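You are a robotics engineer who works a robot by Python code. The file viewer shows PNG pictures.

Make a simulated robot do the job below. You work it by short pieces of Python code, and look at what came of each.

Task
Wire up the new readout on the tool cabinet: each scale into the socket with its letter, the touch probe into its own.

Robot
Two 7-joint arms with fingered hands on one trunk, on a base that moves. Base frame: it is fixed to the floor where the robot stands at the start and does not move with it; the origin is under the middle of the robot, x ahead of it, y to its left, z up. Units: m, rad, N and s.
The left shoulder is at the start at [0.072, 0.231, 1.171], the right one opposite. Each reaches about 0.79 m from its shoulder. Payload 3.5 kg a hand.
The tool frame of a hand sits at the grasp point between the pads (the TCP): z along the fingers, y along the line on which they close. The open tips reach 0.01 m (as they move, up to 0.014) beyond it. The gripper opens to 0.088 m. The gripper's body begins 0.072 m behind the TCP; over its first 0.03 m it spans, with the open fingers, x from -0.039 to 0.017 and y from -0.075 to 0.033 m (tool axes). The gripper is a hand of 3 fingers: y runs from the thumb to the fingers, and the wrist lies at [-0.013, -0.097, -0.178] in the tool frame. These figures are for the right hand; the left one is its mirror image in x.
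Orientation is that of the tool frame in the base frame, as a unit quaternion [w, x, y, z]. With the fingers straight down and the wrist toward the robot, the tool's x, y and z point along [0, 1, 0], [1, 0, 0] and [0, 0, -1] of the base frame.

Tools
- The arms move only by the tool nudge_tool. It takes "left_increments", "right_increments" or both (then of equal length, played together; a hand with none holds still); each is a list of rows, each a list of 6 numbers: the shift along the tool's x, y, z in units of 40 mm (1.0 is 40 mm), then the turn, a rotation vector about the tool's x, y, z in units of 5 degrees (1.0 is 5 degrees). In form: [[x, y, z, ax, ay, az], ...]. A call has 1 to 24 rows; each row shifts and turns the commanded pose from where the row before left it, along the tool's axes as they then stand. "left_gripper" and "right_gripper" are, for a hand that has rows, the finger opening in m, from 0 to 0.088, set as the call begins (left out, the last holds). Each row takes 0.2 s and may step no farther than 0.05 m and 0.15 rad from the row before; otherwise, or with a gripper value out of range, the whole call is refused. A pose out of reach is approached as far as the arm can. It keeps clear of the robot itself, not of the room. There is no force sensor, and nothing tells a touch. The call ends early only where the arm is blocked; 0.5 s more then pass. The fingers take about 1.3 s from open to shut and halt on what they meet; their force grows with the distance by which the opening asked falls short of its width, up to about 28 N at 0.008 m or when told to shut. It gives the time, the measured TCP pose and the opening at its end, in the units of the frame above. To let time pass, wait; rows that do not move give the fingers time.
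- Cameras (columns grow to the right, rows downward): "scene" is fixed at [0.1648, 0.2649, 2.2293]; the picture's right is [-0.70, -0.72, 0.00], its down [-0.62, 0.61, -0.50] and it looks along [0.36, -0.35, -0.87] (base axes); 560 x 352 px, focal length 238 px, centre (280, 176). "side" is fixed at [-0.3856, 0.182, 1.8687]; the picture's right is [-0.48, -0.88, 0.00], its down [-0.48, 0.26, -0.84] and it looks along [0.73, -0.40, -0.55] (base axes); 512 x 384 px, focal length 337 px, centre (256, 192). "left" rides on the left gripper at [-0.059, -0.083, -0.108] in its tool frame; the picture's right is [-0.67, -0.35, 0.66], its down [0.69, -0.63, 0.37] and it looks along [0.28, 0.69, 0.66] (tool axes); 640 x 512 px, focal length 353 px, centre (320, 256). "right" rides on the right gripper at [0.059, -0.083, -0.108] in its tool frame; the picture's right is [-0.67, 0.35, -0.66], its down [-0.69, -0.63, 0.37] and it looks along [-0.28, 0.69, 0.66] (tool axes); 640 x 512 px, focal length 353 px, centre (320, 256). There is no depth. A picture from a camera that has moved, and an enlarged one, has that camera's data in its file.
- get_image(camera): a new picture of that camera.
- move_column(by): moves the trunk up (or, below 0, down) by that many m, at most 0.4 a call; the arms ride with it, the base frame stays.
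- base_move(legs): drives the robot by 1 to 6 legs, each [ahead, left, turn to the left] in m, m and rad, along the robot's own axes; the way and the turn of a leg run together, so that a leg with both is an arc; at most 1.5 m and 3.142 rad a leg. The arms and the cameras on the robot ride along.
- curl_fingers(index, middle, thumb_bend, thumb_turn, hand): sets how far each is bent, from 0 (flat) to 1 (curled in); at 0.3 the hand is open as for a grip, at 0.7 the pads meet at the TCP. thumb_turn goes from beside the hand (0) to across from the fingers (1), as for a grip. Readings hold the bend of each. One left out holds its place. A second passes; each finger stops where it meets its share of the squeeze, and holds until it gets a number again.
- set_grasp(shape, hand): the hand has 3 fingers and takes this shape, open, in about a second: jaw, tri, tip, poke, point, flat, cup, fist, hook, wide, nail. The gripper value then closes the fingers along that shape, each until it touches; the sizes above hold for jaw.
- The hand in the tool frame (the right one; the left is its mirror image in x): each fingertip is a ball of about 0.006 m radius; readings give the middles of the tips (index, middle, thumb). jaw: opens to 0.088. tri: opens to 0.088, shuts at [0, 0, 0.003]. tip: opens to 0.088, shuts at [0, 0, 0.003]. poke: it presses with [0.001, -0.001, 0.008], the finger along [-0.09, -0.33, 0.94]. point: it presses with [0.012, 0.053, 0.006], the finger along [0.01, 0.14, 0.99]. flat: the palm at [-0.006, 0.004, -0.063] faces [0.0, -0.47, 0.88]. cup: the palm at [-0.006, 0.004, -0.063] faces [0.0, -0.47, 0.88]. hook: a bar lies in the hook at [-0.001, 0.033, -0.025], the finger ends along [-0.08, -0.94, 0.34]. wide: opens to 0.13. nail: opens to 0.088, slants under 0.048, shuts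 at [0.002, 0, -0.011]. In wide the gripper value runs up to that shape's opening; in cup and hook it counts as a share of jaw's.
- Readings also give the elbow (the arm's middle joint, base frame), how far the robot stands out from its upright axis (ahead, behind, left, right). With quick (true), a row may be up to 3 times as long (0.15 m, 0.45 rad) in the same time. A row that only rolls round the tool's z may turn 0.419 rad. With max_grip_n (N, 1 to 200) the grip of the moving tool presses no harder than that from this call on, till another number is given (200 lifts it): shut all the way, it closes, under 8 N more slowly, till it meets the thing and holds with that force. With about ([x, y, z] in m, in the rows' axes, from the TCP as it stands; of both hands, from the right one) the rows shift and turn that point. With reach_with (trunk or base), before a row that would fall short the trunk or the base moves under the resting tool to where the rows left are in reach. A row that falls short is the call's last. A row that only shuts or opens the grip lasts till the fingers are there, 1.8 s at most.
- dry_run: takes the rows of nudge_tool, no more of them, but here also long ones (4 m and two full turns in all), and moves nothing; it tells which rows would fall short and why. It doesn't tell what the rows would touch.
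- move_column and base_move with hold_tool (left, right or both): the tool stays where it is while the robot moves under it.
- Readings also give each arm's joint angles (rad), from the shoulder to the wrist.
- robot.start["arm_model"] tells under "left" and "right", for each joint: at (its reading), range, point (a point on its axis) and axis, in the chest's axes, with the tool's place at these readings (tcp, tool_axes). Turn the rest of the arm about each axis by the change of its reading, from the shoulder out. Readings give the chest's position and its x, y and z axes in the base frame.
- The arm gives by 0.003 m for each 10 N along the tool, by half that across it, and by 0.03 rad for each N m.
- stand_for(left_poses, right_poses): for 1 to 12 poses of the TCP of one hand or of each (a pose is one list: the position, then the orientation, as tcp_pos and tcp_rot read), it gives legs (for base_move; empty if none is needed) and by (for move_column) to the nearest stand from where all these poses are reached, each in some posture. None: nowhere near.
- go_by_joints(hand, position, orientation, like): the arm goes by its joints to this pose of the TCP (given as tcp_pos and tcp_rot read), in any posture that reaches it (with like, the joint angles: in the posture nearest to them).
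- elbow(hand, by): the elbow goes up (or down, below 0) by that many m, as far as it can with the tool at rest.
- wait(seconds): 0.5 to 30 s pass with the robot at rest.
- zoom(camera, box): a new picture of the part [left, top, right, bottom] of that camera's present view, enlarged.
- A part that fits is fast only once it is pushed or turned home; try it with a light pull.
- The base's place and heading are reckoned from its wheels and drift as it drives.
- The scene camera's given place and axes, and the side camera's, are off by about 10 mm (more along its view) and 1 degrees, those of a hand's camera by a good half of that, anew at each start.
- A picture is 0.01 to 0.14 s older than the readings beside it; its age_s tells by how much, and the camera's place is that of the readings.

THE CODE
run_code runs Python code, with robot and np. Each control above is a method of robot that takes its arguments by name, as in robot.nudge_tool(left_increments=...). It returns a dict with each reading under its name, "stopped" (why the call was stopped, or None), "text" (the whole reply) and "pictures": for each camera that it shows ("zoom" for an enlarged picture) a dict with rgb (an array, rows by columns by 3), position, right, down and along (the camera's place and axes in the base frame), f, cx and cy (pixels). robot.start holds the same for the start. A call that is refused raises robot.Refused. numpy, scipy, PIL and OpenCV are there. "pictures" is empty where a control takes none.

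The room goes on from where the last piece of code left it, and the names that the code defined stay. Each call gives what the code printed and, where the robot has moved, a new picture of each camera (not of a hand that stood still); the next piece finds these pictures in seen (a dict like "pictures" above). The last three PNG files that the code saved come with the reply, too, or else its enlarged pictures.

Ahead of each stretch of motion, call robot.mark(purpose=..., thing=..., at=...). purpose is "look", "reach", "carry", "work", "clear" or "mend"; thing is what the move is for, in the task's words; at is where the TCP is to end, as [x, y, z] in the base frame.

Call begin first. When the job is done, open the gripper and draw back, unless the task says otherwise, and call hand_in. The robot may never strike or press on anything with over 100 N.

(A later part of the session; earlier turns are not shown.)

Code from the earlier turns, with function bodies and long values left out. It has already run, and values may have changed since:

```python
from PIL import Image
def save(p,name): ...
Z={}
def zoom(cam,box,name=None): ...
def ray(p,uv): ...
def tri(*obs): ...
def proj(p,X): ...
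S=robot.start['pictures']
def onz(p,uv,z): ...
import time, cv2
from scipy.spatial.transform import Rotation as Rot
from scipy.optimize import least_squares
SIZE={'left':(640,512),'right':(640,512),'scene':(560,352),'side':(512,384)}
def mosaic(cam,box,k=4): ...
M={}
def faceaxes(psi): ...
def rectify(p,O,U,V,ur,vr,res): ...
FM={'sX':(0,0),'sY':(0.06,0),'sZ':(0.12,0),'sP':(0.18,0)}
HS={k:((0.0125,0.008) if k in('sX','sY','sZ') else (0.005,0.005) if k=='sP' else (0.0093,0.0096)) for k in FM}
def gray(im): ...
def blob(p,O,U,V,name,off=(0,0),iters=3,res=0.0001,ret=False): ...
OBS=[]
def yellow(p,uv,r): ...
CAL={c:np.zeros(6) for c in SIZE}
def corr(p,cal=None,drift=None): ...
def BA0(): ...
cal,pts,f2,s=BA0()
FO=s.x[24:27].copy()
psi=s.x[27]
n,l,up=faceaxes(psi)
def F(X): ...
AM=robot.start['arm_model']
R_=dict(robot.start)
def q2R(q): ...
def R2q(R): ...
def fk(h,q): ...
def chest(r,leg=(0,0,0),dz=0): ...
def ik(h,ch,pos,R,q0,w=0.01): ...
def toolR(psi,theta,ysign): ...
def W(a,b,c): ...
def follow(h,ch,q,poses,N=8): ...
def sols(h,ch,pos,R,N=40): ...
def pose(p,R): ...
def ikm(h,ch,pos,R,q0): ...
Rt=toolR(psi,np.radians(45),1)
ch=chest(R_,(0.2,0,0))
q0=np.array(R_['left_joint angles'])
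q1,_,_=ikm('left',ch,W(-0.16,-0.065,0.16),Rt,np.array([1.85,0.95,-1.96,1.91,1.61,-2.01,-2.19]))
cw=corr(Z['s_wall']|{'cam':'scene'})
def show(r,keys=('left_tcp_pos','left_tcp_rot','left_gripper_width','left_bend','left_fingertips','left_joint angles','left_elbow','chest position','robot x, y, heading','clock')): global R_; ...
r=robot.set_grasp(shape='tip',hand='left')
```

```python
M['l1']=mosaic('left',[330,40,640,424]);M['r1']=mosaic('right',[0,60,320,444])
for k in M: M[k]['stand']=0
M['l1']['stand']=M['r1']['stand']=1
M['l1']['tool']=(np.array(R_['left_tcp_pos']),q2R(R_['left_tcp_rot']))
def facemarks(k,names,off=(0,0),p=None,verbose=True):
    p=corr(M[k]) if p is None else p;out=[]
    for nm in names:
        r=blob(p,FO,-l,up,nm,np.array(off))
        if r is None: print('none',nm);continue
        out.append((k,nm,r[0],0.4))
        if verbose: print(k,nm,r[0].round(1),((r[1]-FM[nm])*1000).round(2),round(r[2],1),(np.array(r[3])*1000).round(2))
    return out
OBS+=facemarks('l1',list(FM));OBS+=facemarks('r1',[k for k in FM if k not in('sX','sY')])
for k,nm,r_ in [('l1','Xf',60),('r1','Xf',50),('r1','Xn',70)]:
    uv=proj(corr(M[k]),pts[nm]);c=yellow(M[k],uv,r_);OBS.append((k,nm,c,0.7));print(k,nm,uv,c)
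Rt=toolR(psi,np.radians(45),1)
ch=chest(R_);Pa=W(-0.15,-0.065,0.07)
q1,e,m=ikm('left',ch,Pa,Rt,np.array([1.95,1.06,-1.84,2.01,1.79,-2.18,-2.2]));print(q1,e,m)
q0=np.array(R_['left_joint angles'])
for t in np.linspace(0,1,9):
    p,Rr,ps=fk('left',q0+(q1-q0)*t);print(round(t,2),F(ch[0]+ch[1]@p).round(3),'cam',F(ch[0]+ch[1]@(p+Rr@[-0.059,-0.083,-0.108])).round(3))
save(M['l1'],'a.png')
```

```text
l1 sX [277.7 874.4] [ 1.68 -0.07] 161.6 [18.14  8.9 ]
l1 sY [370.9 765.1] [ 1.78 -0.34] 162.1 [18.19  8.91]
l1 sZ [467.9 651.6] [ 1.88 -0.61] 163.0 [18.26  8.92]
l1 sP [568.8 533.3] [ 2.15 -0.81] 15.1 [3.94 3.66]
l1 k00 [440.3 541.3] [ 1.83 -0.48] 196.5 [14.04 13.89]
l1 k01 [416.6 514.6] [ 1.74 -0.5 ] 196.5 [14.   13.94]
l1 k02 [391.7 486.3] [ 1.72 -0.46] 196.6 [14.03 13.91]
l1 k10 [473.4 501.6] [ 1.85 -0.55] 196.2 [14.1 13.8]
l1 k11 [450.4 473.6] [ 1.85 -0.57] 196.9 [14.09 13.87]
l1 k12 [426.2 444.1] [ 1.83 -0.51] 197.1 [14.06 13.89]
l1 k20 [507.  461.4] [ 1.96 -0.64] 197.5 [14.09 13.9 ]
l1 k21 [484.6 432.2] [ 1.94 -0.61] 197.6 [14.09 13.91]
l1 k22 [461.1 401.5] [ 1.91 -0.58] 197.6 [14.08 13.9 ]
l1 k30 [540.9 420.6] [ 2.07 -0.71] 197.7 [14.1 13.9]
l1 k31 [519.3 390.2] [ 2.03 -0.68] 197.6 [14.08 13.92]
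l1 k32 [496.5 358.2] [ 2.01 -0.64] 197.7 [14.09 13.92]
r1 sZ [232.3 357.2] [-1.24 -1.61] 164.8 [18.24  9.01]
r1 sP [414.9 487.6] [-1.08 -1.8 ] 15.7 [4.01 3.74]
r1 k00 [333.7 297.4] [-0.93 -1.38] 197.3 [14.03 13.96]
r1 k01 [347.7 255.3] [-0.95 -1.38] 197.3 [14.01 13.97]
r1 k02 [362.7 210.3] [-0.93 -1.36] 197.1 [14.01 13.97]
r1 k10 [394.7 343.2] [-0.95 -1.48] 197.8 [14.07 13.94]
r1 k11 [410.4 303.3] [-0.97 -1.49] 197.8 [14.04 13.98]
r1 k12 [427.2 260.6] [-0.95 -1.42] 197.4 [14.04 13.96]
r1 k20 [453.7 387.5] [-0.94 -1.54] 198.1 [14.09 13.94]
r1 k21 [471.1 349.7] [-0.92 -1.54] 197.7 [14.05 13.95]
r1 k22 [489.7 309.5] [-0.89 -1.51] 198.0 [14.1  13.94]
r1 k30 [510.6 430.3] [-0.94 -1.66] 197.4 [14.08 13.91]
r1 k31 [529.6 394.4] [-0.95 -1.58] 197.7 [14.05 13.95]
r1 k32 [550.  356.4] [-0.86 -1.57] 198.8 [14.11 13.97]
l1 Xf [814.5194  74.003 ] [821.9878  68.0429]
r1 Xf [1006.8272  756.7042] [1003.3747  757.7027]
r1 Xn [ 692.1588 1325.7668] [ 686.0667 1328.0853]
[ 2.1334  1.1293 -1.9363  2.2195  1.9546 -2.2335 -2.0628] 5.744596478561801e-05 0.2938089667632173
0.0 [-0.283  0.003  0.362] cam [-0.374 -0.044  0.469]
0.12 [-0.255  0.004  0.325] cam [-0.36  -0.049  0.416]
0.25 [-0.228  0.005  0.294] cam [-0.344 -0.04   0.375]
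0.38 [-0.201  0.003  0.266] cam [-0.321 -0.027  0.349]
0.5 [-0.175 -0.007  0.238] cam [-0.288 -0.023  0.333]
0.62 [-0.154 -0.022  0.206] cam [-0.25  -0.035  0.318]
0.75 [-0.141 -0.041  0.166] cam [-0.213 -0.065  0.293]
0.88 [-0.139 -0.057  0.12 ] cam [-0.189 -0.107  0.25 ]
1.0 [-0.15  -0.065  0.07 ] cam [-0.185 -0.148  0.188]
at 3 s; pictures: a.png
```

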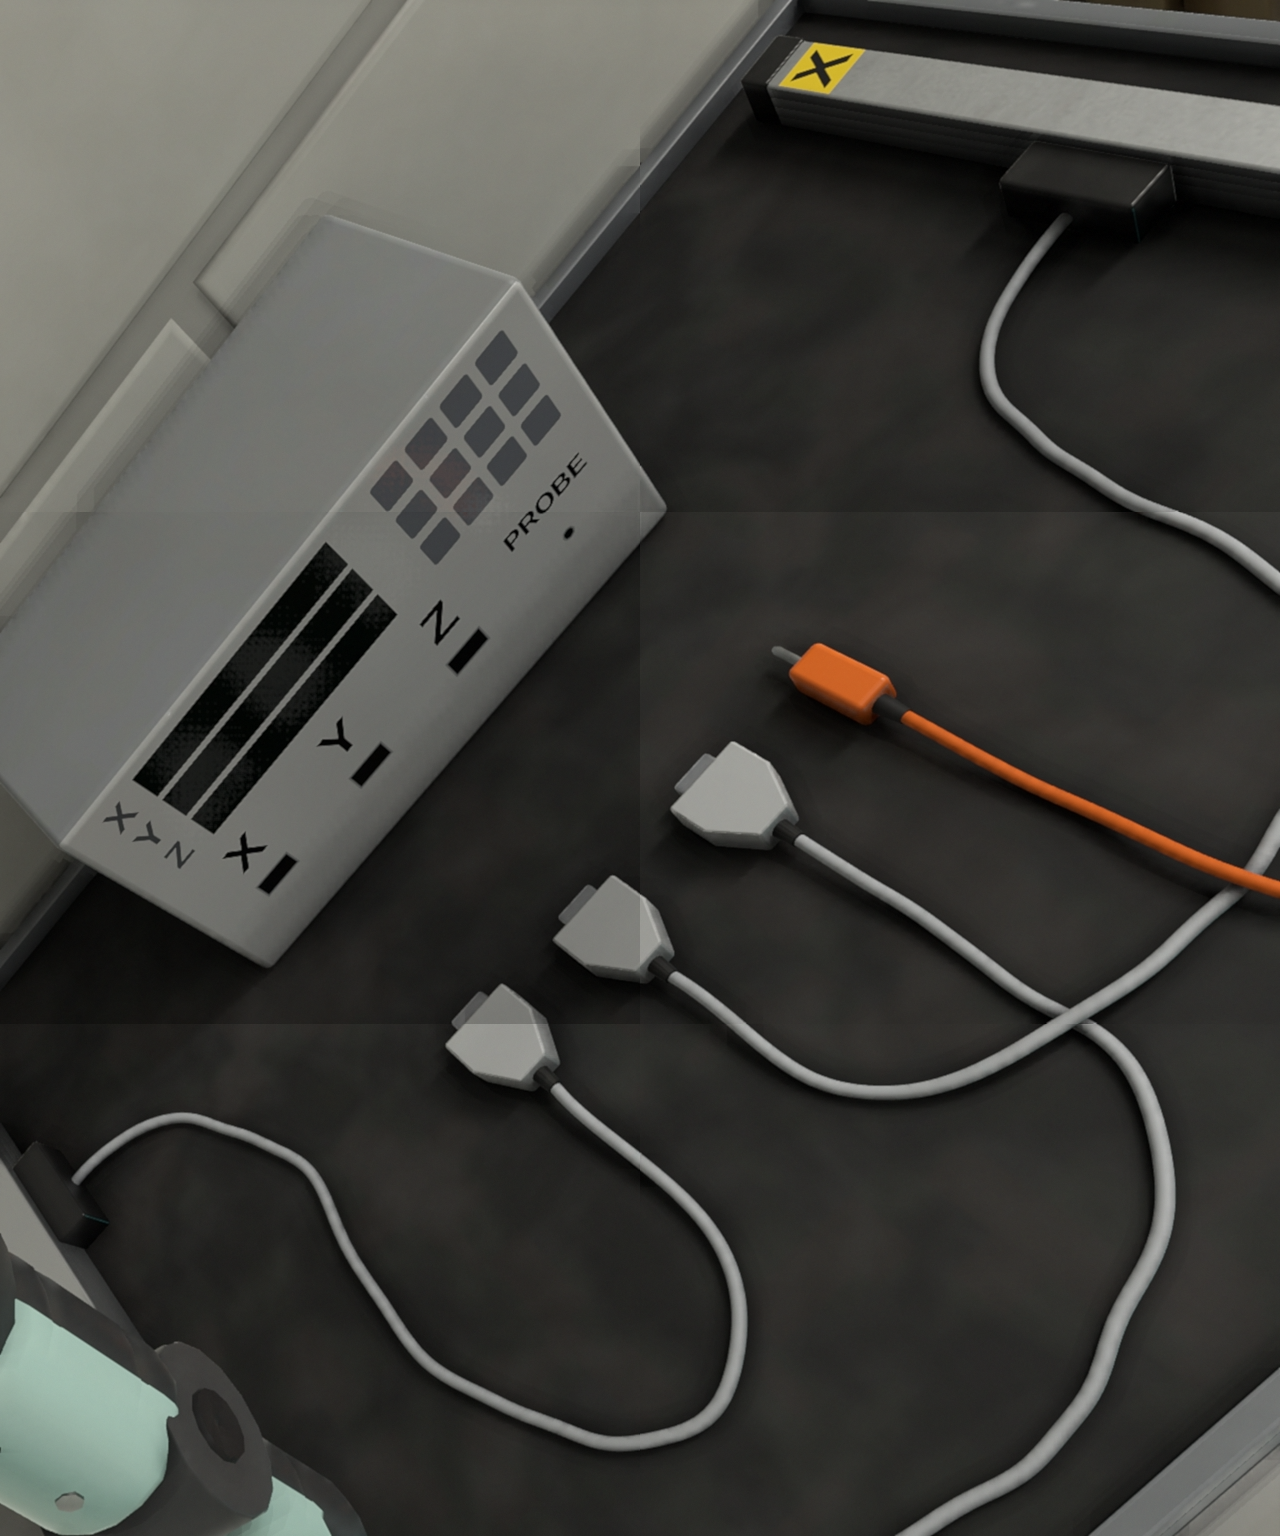

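```python
Pa=W(-0.135,-0.065,0.06)
q1,e,m=ikm('left',ch,Pa,Rt,q1);print(q1,m)
r=robot.go_by_joints(hand='left',position=[float(v) for v in Pa],orientation=R2q(Rt),like=[float(v) for v in q1]);show(r)
print(F(r['left_tcp_pos']),np.degrees(Rot.from_matrix(Rt.T@q2R(r['left_tcp_rot'])).as_rotvec()))
```

```text
[ 2.0736  1.1171 -1.9111  2.1654  1.9021 -2.2206 -2.0994] 0.3479151929885984
stopped: None
  left_tcp_pos [0.7029, 0.2663, 1.0526]
  left_tcp_rot [0.382, -0.06, 0.922, 0.026]
  left_gripper_width 0.0881
  left_bend [0.3, 0.93, 0.33, 0.97]
  left_fingertips [[-0.0004, 0.0486, 0.0023], [0.0074, -0.0026, -0.0396], [0.0003, -0.0494, 0.0012]]
  left_joint angles [2.086, 1.117, -1.916, 2.18, 1.909, -2.227, -2.086]
  left_elbow [0.4886, 0.3913, 1.2964]
  chest position [0.2079, 0.0024, 1.148]
  robot x, y, heading [0.1917, 0.0021, -0.002]
  clock 7.2
[-0.1349 -0.0656  0.06  ] [ 0.0471 -0.0182  0.2175]
at 7 s; pictures: scene, left, side
```

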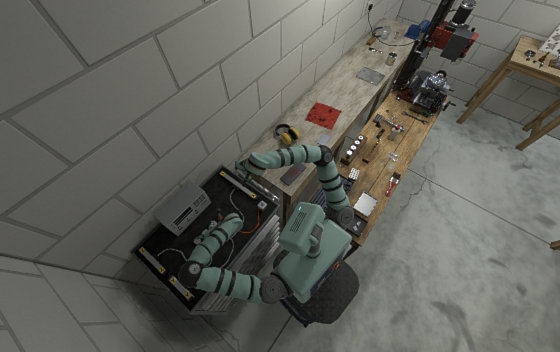

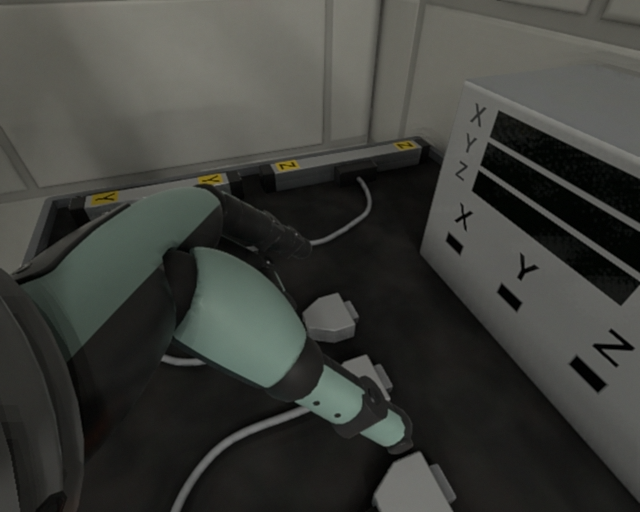

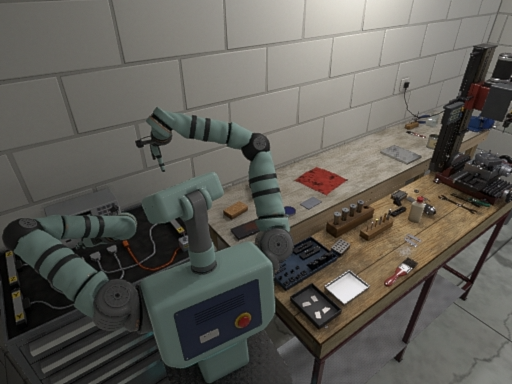

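```python
def grab(k,box,kk=4):
    M[k]=mosaic('left',box,kk);M[k]['stand']=1;M[k]['tool']=(np.array(R_['left_tcp_pos']),q2R(R_['left_tcp_rot']));return M[k]
grab('l2',[160,0,640,512])
FM.update({'LX':(-0.0002,0.0252),'LY':(0.0582,0.0262),'LZ':(0.1166,0.025),'x':(-0.0155,0.0925),'y':(-0.0155,0.074),'z':(-0.0155,0.0545)})
for k in('LX','LY','LZ'): HS[k]=(0.011,0.011)
for k in 'xyz': HS[k]=(0.007,0.007)
new=['LX','LY','LZ','x','y','z']
OBS+=facemarks('l0',new);OBS+=facemarks('l1',new,(0.0017,0));OBS+=facemarks('r0',new[:3]);OBS+=facemarks('r1',['LZ'],(-0.001,-0.0015));OBS+=facemarks('si0',new[:3])
im,us,vs=rectify(corr(M['l2']),FO,-l,up,(-0.05,0.15),(-0.05,0.12),0.0002)
for k,v in FM.items(): cv2.circle(im,(int((v[0]+0.05)/0.0002),int((0.12-v[1])/0.0002)),4,(255,0,0),-1)
Image.fromarray(im).save('a.png');Image.fromarray(M['l2']['rgb']).resize((1440,1536)).save('b.png')
```

```text
l0 LX [262.4 771.5] [ 0.03 -0.16] 102.3 [12.45 16.46]
l0 LY [334.5 675.2] [-0.31  0.15] 82.0 [10.77 15.67]
l0 LZ [412.7 578.5] [-0.42 -0.23] 97.6 [11.53 20.12]
l0 x [151.2 728.4] [0.04 0.34] 50.7 [ 8.76 11.61]
l0 y [176.9 747.4] [-0.01  0.76] 39.5 [ 7.38 10.92]
l0 z [204.9 767.6] [ 0.1  -0.03] 48.5 [ 7.98 14.25]
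l1 LX [245.  852.4] [ 1.78 -0.17] 94.1 [12.19 16.16]
l1 LY [338.3 738.6] [ 1.44 -0.12] 74.4 [10.55 15.38]
l1 LZ [439.3 622.8] [ 1.44 -0.68] 88.9 [11.43 19.93]
l1 x [120.5 817.6] [1.52 0.33] 50.8 [ 8.75 11.63]
l1 y [148.8 835.6] [1.59 0.77] 39.5 [ 7.49 10.92]
l1 z [179.3 854.8] [ 1.74 -0.05] 47.0 [ 8.01 14.14]
r0 LX [389.6  94.2] [ 0.25 -0.25] 105.6 [12.57 16.61]
r0 LY [540.2 223.5] [-0.12  0.07] 82.2 [10.68 15.62]
r0 LZ [677.  348.4] [-0.33 -0.23] 94.6 [11.42 19.96]
r1 LZ [245.3 307.8] [-1.37 -1.55] 96.2 [11.51 19.91]
si0 LX [266.1 264.1] [ 0.22 -0.35] 107.2 [12.66 16.67]
si0 LY [330.  240.1] [-0.17  0.02] 85.9 [10.71 15.79]
si0 LZ [392.3 219.3] [-0.32 -0.32] 103.2 [11.63 20.29]
at 7 s; pictures: a.png, b.png
```

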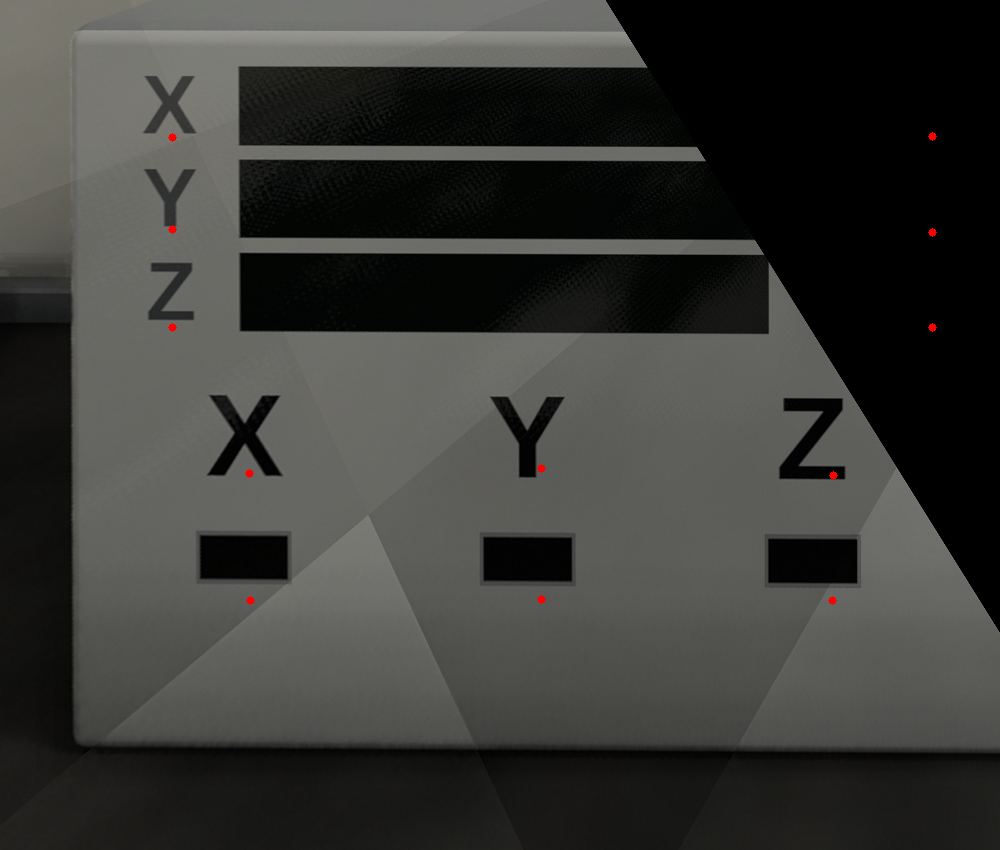

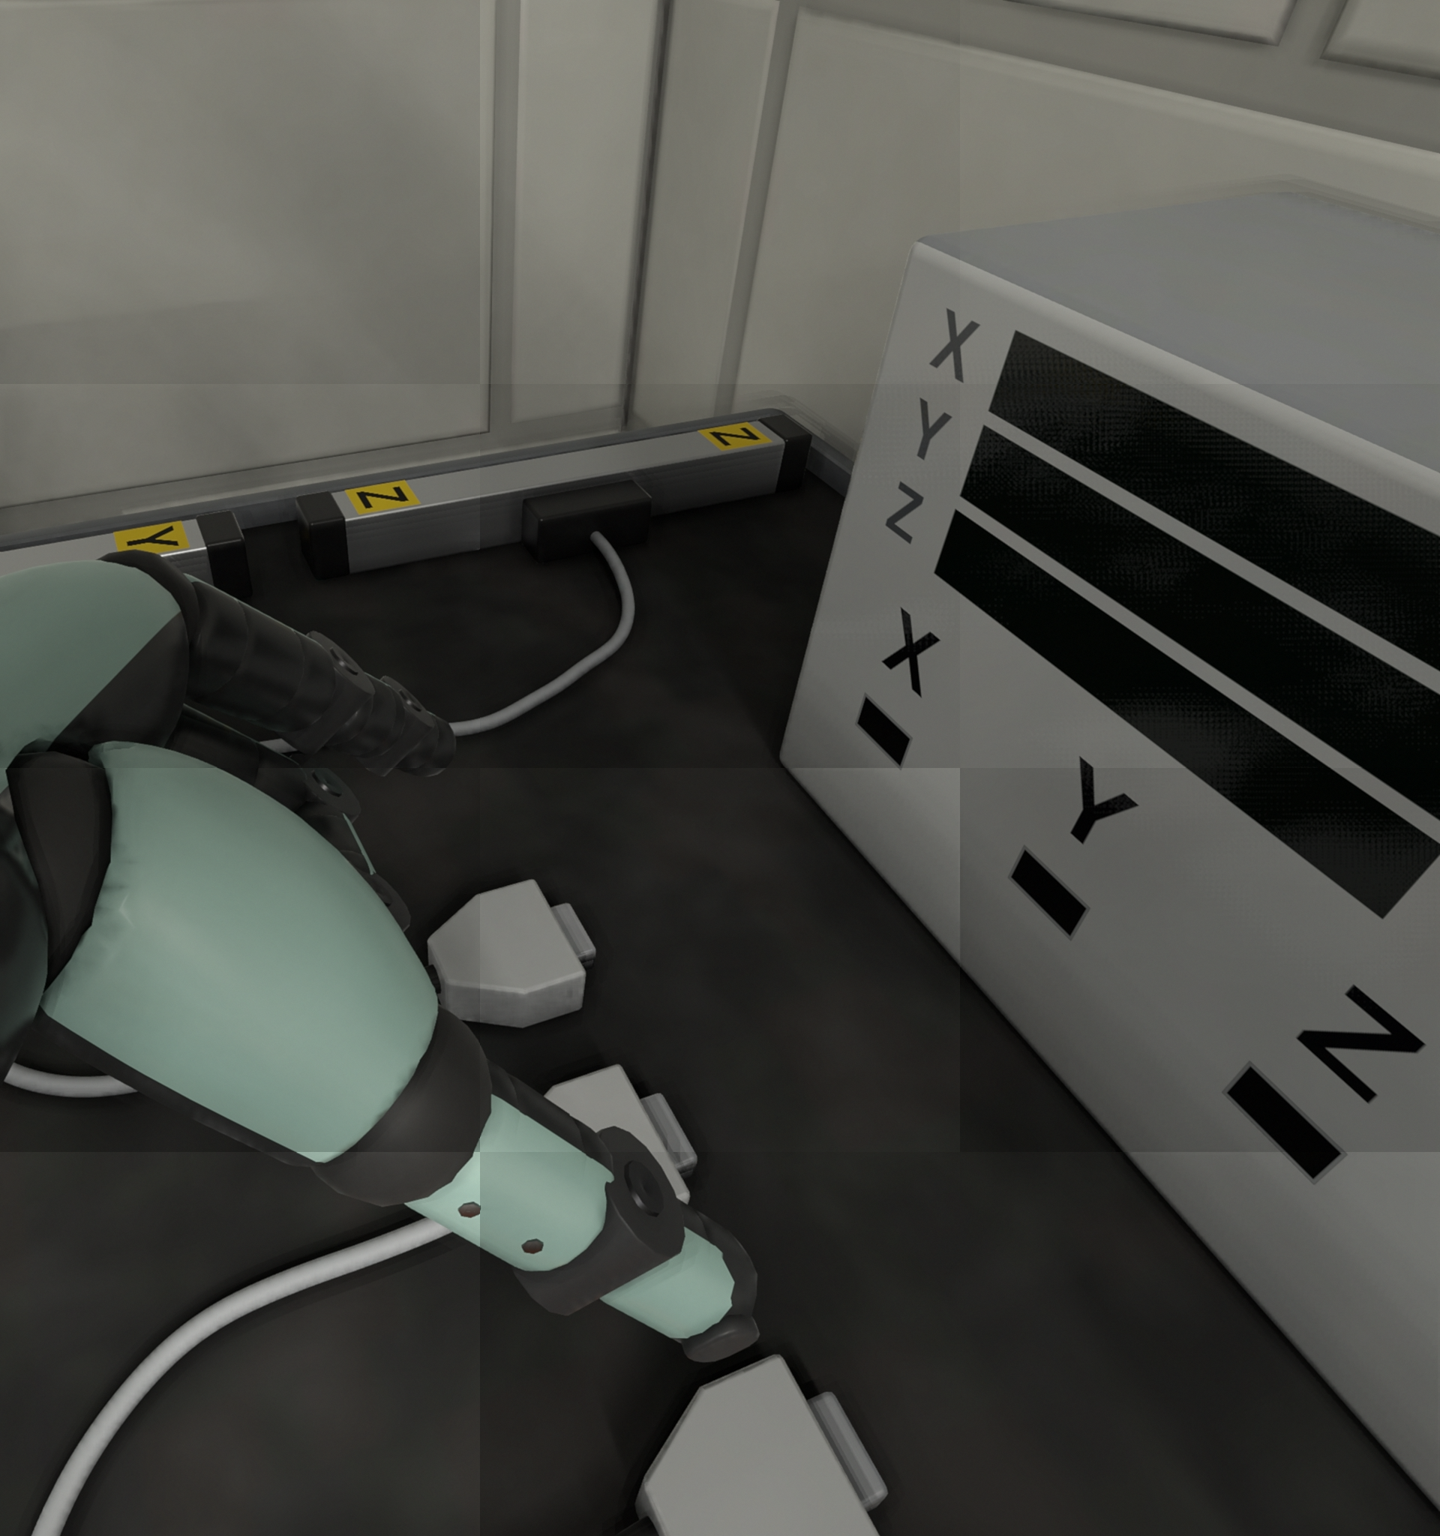

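```python
def mosaic(cam,box,k=4):
    W_,H=SIZE[cam];tw,th=W_/k,H/k
    x0,y0,x1,y1=box
    nx=int(np.ceil((x1-x0)/tw-1e-6));ny=int(np.ceil((y1-y0)/th-1e-6))
    x0=int(max(0,min(x0,W_-nx*tw)));y0=int(max(0,min(y0,H-ny*th)))
    full=robot.get_image(camera=cam)['pictures'][cam]['rgb'].astype(float)
    img=np.zeros((ny*H,nx*W_,3),np.uint8);first=None
    for j in range(ny):
        for i in range(nx):
            b=[x0+i*tw,y0+j*th,x0+(i+1)*tw,y0+(j+1)*th]
            z=robot.zoom(camera=cam,box=b)['pictures']['zoom']
            if first is None: first=z
            assert abs(z['cx']+i*W_-first['cx'])<0.3 and abs(z['cy']+j*H-first['cy'])<0.3
            g=full[int(b[1]):int(b[3]),int(b[0]):int(b[2])].mean()/z['rgb'].mean()
            img[j*H:(j+1)*H,i*W_:(i+1)*W_]=np.clip(z['rgb']*g*1.3,0,255)
    p=dict(first);p['rgb']=img;p['cam']=cam
    return p
grab('l2',[160,0,640,512])
OBS+=facemarks('l2',['sX','sY','sZ','LX','LY','LZ','x','y','z'],(-0.002,0.0075))
for k,nm,uv,r_ in [('l2','Zn',(382*4/3,498*4/3),60)]:
    c=yellow(M[k],uv,r_);OBS.append((k,nm,c,1.5));print(k,nm,uv,c)
PN={}
def cam(k,cal=None,drift=None,pn=None):
    p=M[k];q=corr(p,cal)
    pn=PN.get(k) if pn is None else pn
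    if pn is not None:
        c=p['tool'][0] if 'tool' in p else q['position'];Rn=Rot.from_rotvec(pn[:3]).as_matrix()
        q['position']=c+Rn@(q['position']-c)+pn[3:]
        for a in('right','down','along'): q[a]=Rn@q[a]
    if p['stand']==0 or p['cam'] in('scene','side'):
        d=DR if drift is None else drift;Rz=Rot.from_rotvec([0,0,d[2]]).as_matrix();q['position']=Rz@q['position']+[d[0],d[1],0]
        for a in('right','down','along'): q[a]=Rz@q[a]
    return q
DR=np.zeros(3)
def BA(st=0.0005,sr=0.002,verbose=True):
    global FO,psi,n,l,up,DR,pts
    free=sorted({o[1] for o in OBS if o[1] not in FM})
    init=[tri(*[(cam(o[0]),o[2]) for o in OBS if o[1]==f])[0] for f in free]
    fm=[k for k in FM if k!='sX'];cams=list(SIZE);keys=sorted({o[0] for o in OBS});hk=[k for k in keys if M[k]['cam'] in('left','right')]
    x0=np.concatenate([np.ravel([CAL[c] for c in cams]),FO,[psi],DR,np.ravel([FM[k] for k in fm]),np.ravel(init),np.ravel([PN.get(k,np.zeros(6)) for k in hk])])
    by={k:[o for o in OBS if o[0]==k] for k in keys};uvs={k:np.array([o[2] for o in by[k]]) for k in keys};sg={k:np.array([o[3] for o in by[k]])[:,None] for k in keys}
    def unpack(x):
        cal={c:x[6*i:6*i+6] for i,c in enumerate(cams)};O=x[24:27];n,l,up=faceaxes(x[27]);d=x[28:31]
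        f2={k:x[31+2*i:33+2*i] for i,k in enumerate(fm)};f2['sX']=np.zeros(2)
        pts={k:O-l*v[0]+up*v[1] for k,v in f2.items()};b=31+2*len(fm)
        for i,k in enumerate(free): pts[k]=x[b+3*i:b+3*i+3]
        b+=3*len(free);pn={k:x[b+6*i:b+6*i+6] for i,k in enumerate(hk)}
        return cal,pts,f2,d,pn
    def res(x,rep=False):
        cal,pts,f2,d,pn=unpack(x);r=[]
        for k in keys:
            e=proj(cam(k,cal[M[k]['cam']],d,pn.get(k)),np.array([pts[o[1]] for o in by[k]]))-uvs[k];r.append((e/sg[k]).ravel())
            if rep: print(k,'rms px',np.sqrt((e**2).mean()).round(2),'' if k not in pn else (np.degrees(pn[k][:3]).round(2),(pn[k][3:]*1000).round(2)))
        for c in cams:
            s=0.55 if c in('left','right') else 1
            r+= [cal[c][:3]/(0.011*s),cal[c][3:]/(np.array([0.007,0.007,0.015])*s)]
        r.append(np.array([f2[k][1] for k in('sY','sZ','sP')])/0.00005)
        zs=np.array([pts[k][2] for k in('Xf','Xn','Zn','Yf','Yn')]);r.append((zs-zs.mean())/0.0003)
        r.append(d/[0.004,0.004,0.005])
        for k in hk: r+=[pn[k][:3]/sr,pn[k][3:]/st]
        return np.concatenate(r)
    s=least_squares(res,x0,x_scale=0.001);cal,pts,f2,DR,pn=unpack(s.x)
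    C=np.linalg.inv(s.jac.T@s.jac);sd=np.sqrt(np.diag(C))
    CAL.update(cal);FM.update({k:tuple(v) for k,v in f2.items()});FO=s.x[24:27].copy();psi=s.x[27];n,l,up=faceaxes(psi);PN.update(pn)
    if verbose: res(s.x,True)
    print('face',FO,np.degrees(psi).round(2),'sd',sd[24:28],'drift',DR,'pitch',FM['sY'][0],FM['sZ'][0]/2,FM['sP'][0]/3)
    print('left cal',np.degrees(CAL['left'][:3]),CAL['left'][3:],'sd',np.degrees(sd[:3]),sd[3:6])
BA()
Image.fromarray(M['l2']['rgb'][1000:2048,400:1400]).save('b.png')
```

```text
l2 sX [1177.   974.6] [-1.34  8.61] 157.0 [17.66  8.87]
l2 sY [1396.4 1189.7] [-2.79  8.25] 158.6 [17.8   8.91]
l2 sZ [1708.3 1495.6] [-4.15  7.88] 160.3 [17.92  8.95]
l2 LX [1214.1  869.7] [-0.88  7.73] 102.0 [12.35 16.34]
l2 LY [1459.8 1074. ] [-2.78  7.79] 82.0 [10.66 15.44]
l2 LZ [1810.  1390.5] [-4.31  7.13] 101.9 [11.34 19.76]
l2 x [1272.8  461.1] [-0.58  6.59] 53.4 [ 8.81 11.7 ]
l2 y [1239.2  571.3] [-0.58  7.55] 40.4 [ 7.51 10.86]
l2 z [1205.6  684. ] [-0.41  7.11] 49.3 [ 7.86 13.94]
l2 Zn (509.3333333333333, 664.0) [509.4859 662.9392]
l0 rms px 0.1 (array([-0.04, -0.01, -0.03]), array([-0.08, -0.06, -0.02]))
l0b rms px 0.21 (array([ 0.01,  0.02, -0.06]), array([-0.02,  0.01,  0.03]))
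l1 rms px 0.1 (array([0.09, 0.02, 0.09]), array([0.1 , 0.02, 0.01]))
l2 rms px 0.25 (array([-0.  , -0.03, -0.03]), array([-0.05, -0.03, -0.05]))
r0 rms px 0.07 (array([0.07, 0.04, 0.03]), array([ 0.11,  0.11, -0.19]))
r1 rms px 0.09 (array([-0.02, -0.01, -0.02]), array([-0.04, -0.01,  0.24]))
sc0 rms px 0.08 
si0 rms px 0.11 
face [0.8265 0.3534 0.9968] 7.5 sd [0.0014 0.0015 0.0033 0.0033] drift [-0.0003  0.0013 -0.0021] pitch 0.058165369237716355 0.05817675493619595 0.05818850502385933
left cal [-0.3018 -0.0282  0.4762] [-0.0019  0.0025 -0.0043] sd [0.1117 0.1077 0.1403] [0.0011 0.0015 0.0031]
at 7 s; pictures: b.png
```

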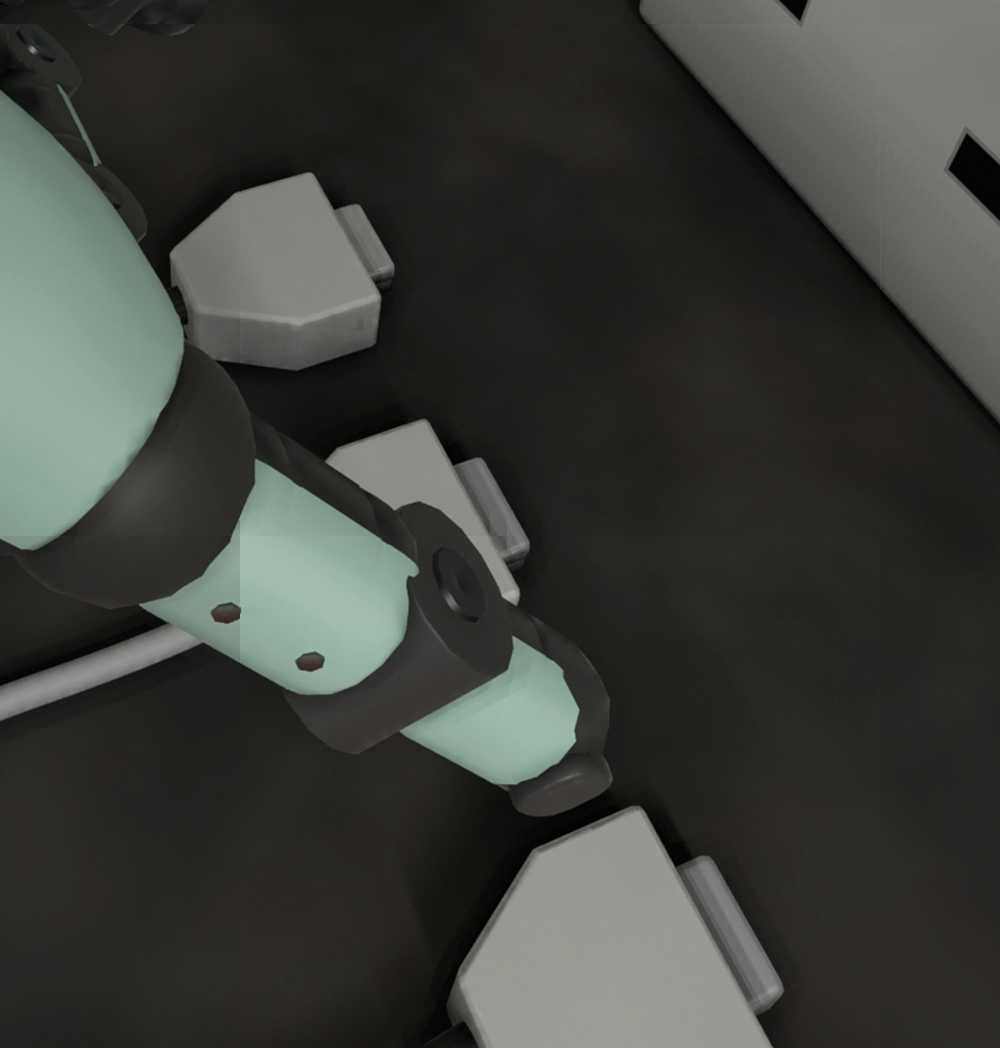

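```python
def circ(p,X,rad,img,col,off=(0,0),sc=1):
    d=X-p['position'];d/=np.linalg.norm(d);a=np.cross(d,[0.3,0.5,0.8]);a/=np.linalg.norm(a);b=np.cross(d,a)
    t=np.linspace(0,2*np.pi,60);uv=(proj(p,X+rad*(np.cos(t)[:,None]*a+np.sin(t)[:,None]*b))-off)*sc
    cv2.polylines(img,[np.round((uv-0.5)*16).astype(np.int32)],True,col,1,cv2.LINE_AA,4)
def tipview(k,tips,half=170,gam=0.6):
    p=corr(M[k]);c,Rr=M[k]['tool'];out=[]
    for t in tips:
        X=c+Rr@np.array(t);uv=proj(p,X);x0,y0=int(uv[0]-half),int(uv[1]-half)
        im=cv2.warpAffine(p['rgb'],np.float32([[2,0,-2*x0+0.5],[0,2,-2*y0+0.5]]),(4*half,4*half),flags=cv2.INTER_CUBIC)
        im=(255*(im/255.)**gam).astype(np.uint8)
        circ(p,X,0.006,im,(255,0,0),(x0,y0),2);circ(M[k],X,0.006,im,(0,255,255),(x0,y0),2);out.append(im)
    return np.hstack(out)
tp=R_['left_fingertips']
Image.fromarray(tipview('l2',[tp[0],tp[2]])).save('a.png')
for cn,nm in(('scene','sc2'),('side','si2')):
    S[cn]['stand']=0;M['tmp']=S[cn];uv=proj(cam('tmp'),np.array(R_['left_tcp_pos']));w,h=np.array(SIZE[cn])/6
    M[nm]=zoom(cn,[uv[0]-w/2,uv[1]-h/2,uv[0]+w/2,uv[1]+h/2])|{'cam':cn,'stand':0}
    im=cv2.resize(M[nm]['rgb'],None,fx=2,fy=2,interpolation=cv2.INTER_CUBIC)
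    for t in tp: circ(cam(nm),M['l2']['tool'][0]+M['l2']['tool'][1]@np.array(t),0.006,im,(255,0,0),(0,0),2)
    Image.fromarray(im).save(nm+'.png')
```

```text
at 7 s; pictures: a.png, sc2.png, si2.png
```

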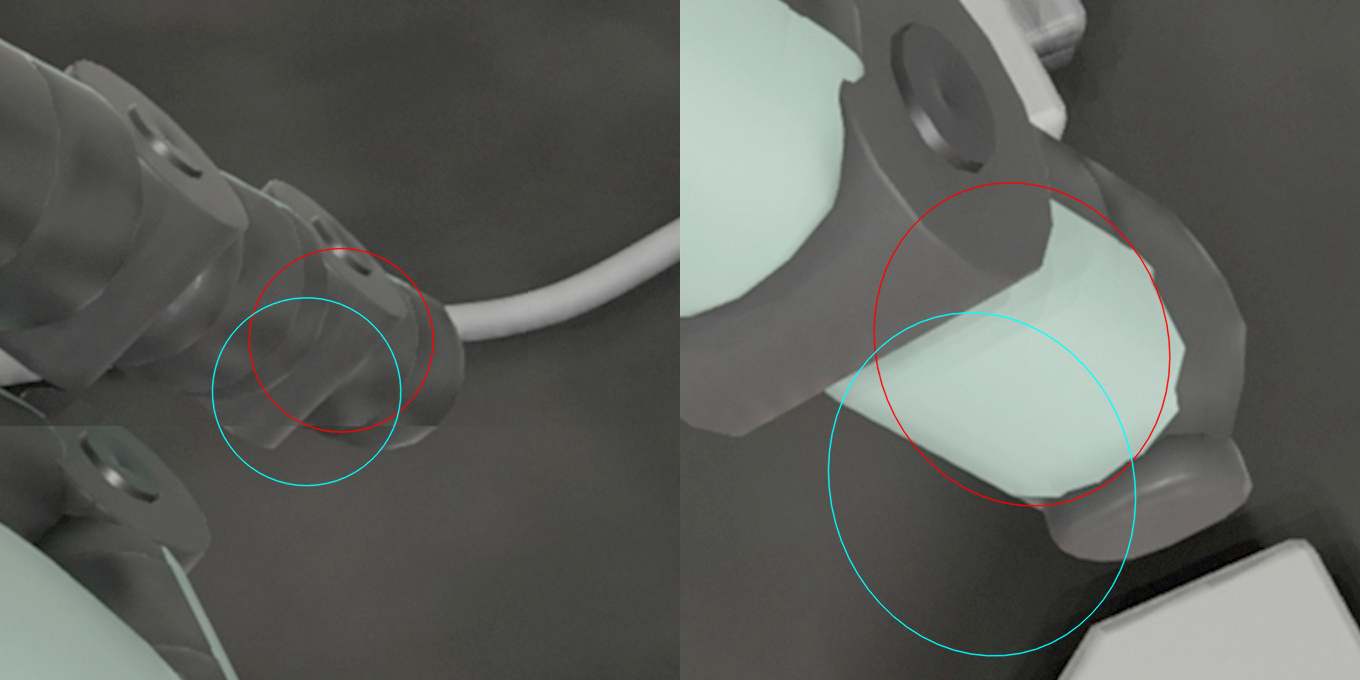

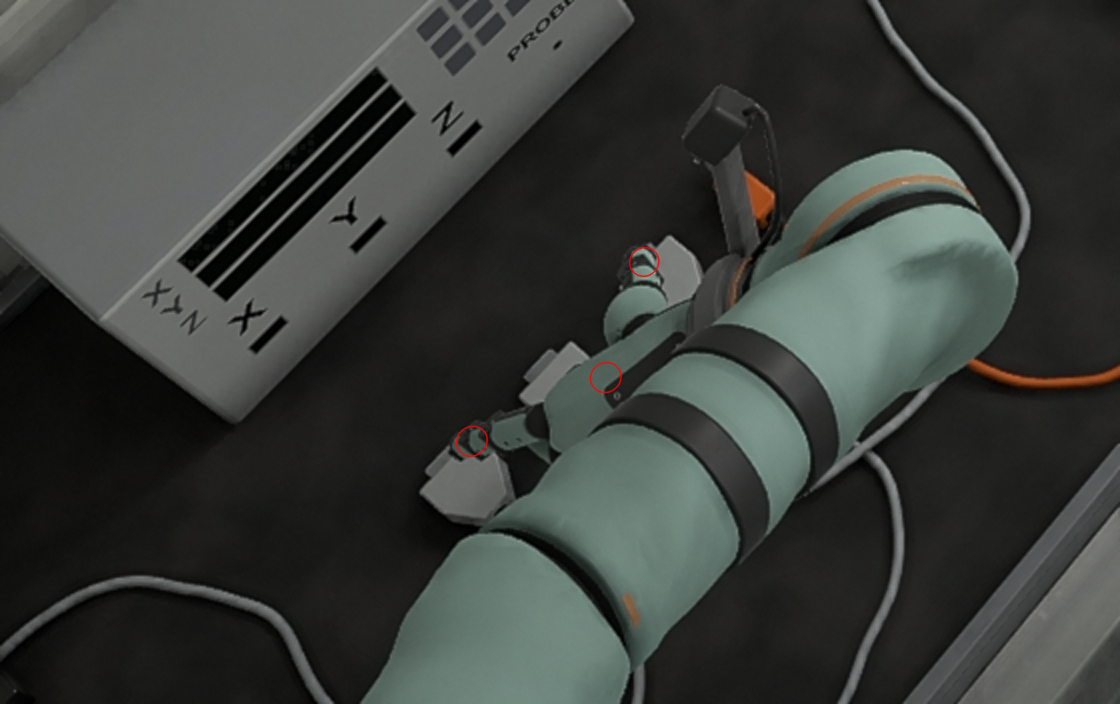

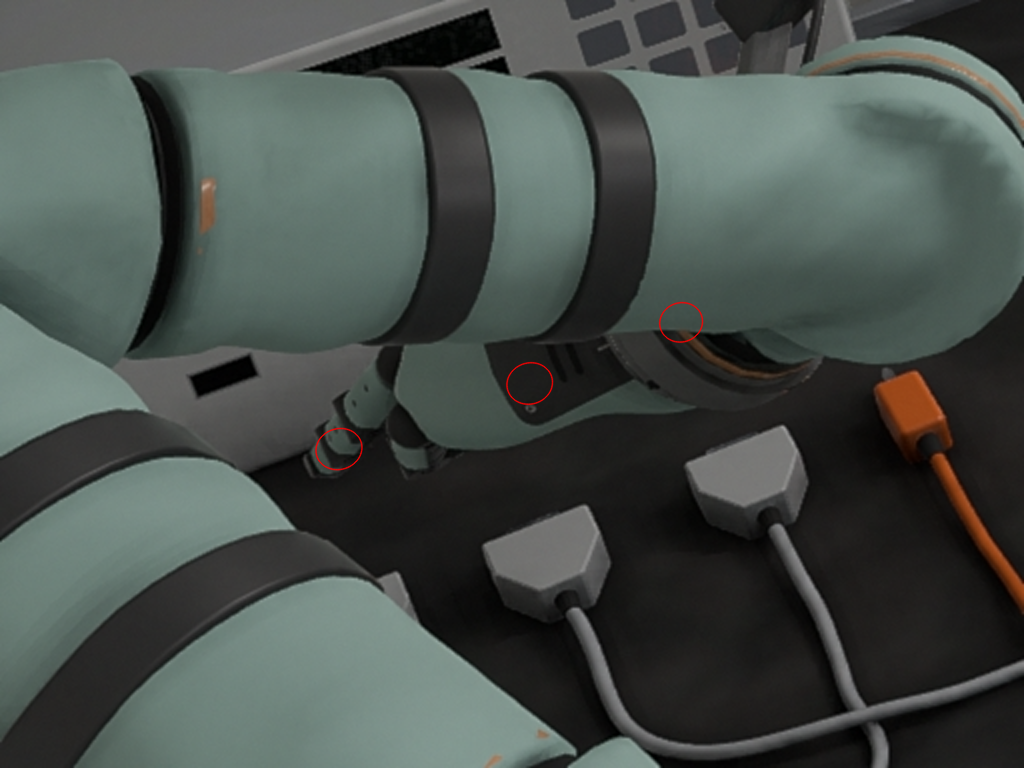

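```python
p=corr(M['l2']);c,Rr=M['l2']['tool'];rays=[]
for t,uv2 in((tp[0],(375,360)),(tp[2],(1095-680,355))):
    X=c+Rr@np.array(t);uv=proj(p,X);x0,y0=int(uv[0]-170),int(uv[1]-170)
    rays.append((t,ray(p,(x0+uv2[0]/2,y0+uv2[1]/2))))
A=np.zeros((3,3));b=np.zeros(3)
for t,(o,d) in rays:
    Mx=np.eye(3)-np.outer(d,d);A+=Mx;b+=Mx@(o-c-Rr@np.array(t))
dl=np.linalg.solve(A,b);print('visible tips offset: tool',Rr.T@dl,'face axes',dl@n,dl@l,dl@up,[np.linalg.norm(np.cross(c+Rr@np.array(t)+dl-o,d)) for t,(o,d) in rays])
# edge based plug fit
HD=dict(w=0.032,s=0.016,L=0.032,b=0.012,h=0.015,nw=0.017,nh=0.008,nl=0.006)
def hood(D):
    w,s,L,b=D['w']/2,D['s'],D['L'],D['b']/2
    return np.array([[0,w],[0,-w],[-s,-w],[-L,-b],[-L,b],[-s,w]])
def plugedges(D):
    o=hood(D);h=D['h']/2;E={}
    for i in range(6):
        a,b=o[i],o[(i+1)%6];E[f't{i}']=(np.r_[a,h],np.r_[b,h]);E[f'b{i}']=(np.r_[a,-h],np.r_[b,-h]);E[f'v{i}']=(np.r_[a,-h],np.r_[a,h])
    w,hh,x=D['nw']/2,D['nh']/2,D['nl']
    E['nf']=(np.array([x,w,hh]),np.array([x,-w,hh]));E['nL']=(np.array([0,w,hh]),np.array([x,w,hh]));E['nR']=(np.array([0,-w,hh]),np.array([x,-w,hh]));E['nRb']=(np.array([0,-w,-hh]),np.array([x,-w,-hh]))
    return E
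def drawmodel(p,Tp,E,box,sc=2,gam=0.7):
    x0,y0,x1,y1=[int(v) for v in box]
    im=cv2.warpAffine(p['rgb'],np.float32([[sc,0,-sc*x0+(sc-1)/2],[0,sc,-sc*y0+(sc-1)/2]]),(int(sc*(x1-x0)),int(sc*(y1-y0))),flags=cv2.INTER_CUBIC);im=(255*(im/255.)**gam).astype(np.uint8)
    for (t,Rp) in Tp:
        for k,(a,b) in E.items():
            uv=(proj(p,np.array([t+Rp@a,t+Rp@b]))-[x0,y0])*sc-0.5
            cv2.polylines(im,[np.round(uv*16).astype(np.int32)],False,(255,0,0) if k[0]!='b' else (0,160,255),1,cv2.LINE_AA,4)
    return im
def Rz(a): return Rot.from_rotvec([0,0,a]).as_matrix()
cs={'Z':[('l0',(457,863),(415,913)),('l1',(502,984),(446,1044)),('r0',(239,358),(146,285)),('l2',(780,1296),(712,1172))],
    'X':[('l0',(541,770),(497,823)),('l1',(612,875),(553,939)),('r0',(388,483),(302,416)),('l2',(918,1598),(826,1419))],
    'Y':[('l0',(633,659),(585,713)),('l1',(733,741),(671,809)),('r0',(549,606),(471,545))]}
PL={}
for k,v in cs.items():
    a,e1=tri(*[(cam(o[0]),o[1]) for o in v]);b,e2=tri(*[(cam(o[0]),o[2]) for o in v]);d=b-a
    PL[k]=((a+b)/2-up*0.0075,Rz(np.arctan2(-d[0],d[1])));print(k,F(a),F(b),e1,e2,np.linalg.norm(d),np.degrees(np.arctan2(-d[0],d[1])-psi))
E=plugedges(HD)
Image.fromarray(drawmodel(cam('l2'),PL.values(),E,(540,1130,1240,2048),1.5)).save('a.png')
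Image.fromarray(drawmodel(cam('l1'),PL.values(),E,(420,620,920,1120),2.5)).save('b.png')
```

```text
visible tips offset: tool [-0.001  -0.0013  0.0024] face axes 0.002346451776213794 -0.0013354497152951999 -0.0009814209456311036 [np.float64(0.0005484070359248756), np.float64(0.0005484070359249849)]
Z [-0.0932 -0.0245 -0.0272] [-0.0934  0.0061 -0.0265] [0.0003, 0.0002, 0.0003, 0.0001] [0.0003, 0.0001, 0.0005, 0.0002] 0.030659969037775663 0.37606558456830363
X [-0.0968 -0.0807 -0.0271] [-0.0968 -0.0495 -0.0268] [0.0002, 0.0003, 0.0002, 0.0005] [0.0004, 0.0003, 0.0004, 0.0001] 0.03120461530918022 -0.14599609824629367
Y [-0.0966 -0.1432 -0.0268] [-0.097  -0.1119 -0.0256] [0.0005, 0.0003, 0.0003] [0.0004, 0.0004, 0.0003] 0.03130390984603313 0.6661120706096479
at 7 s; pictures: a.png, b.png
```

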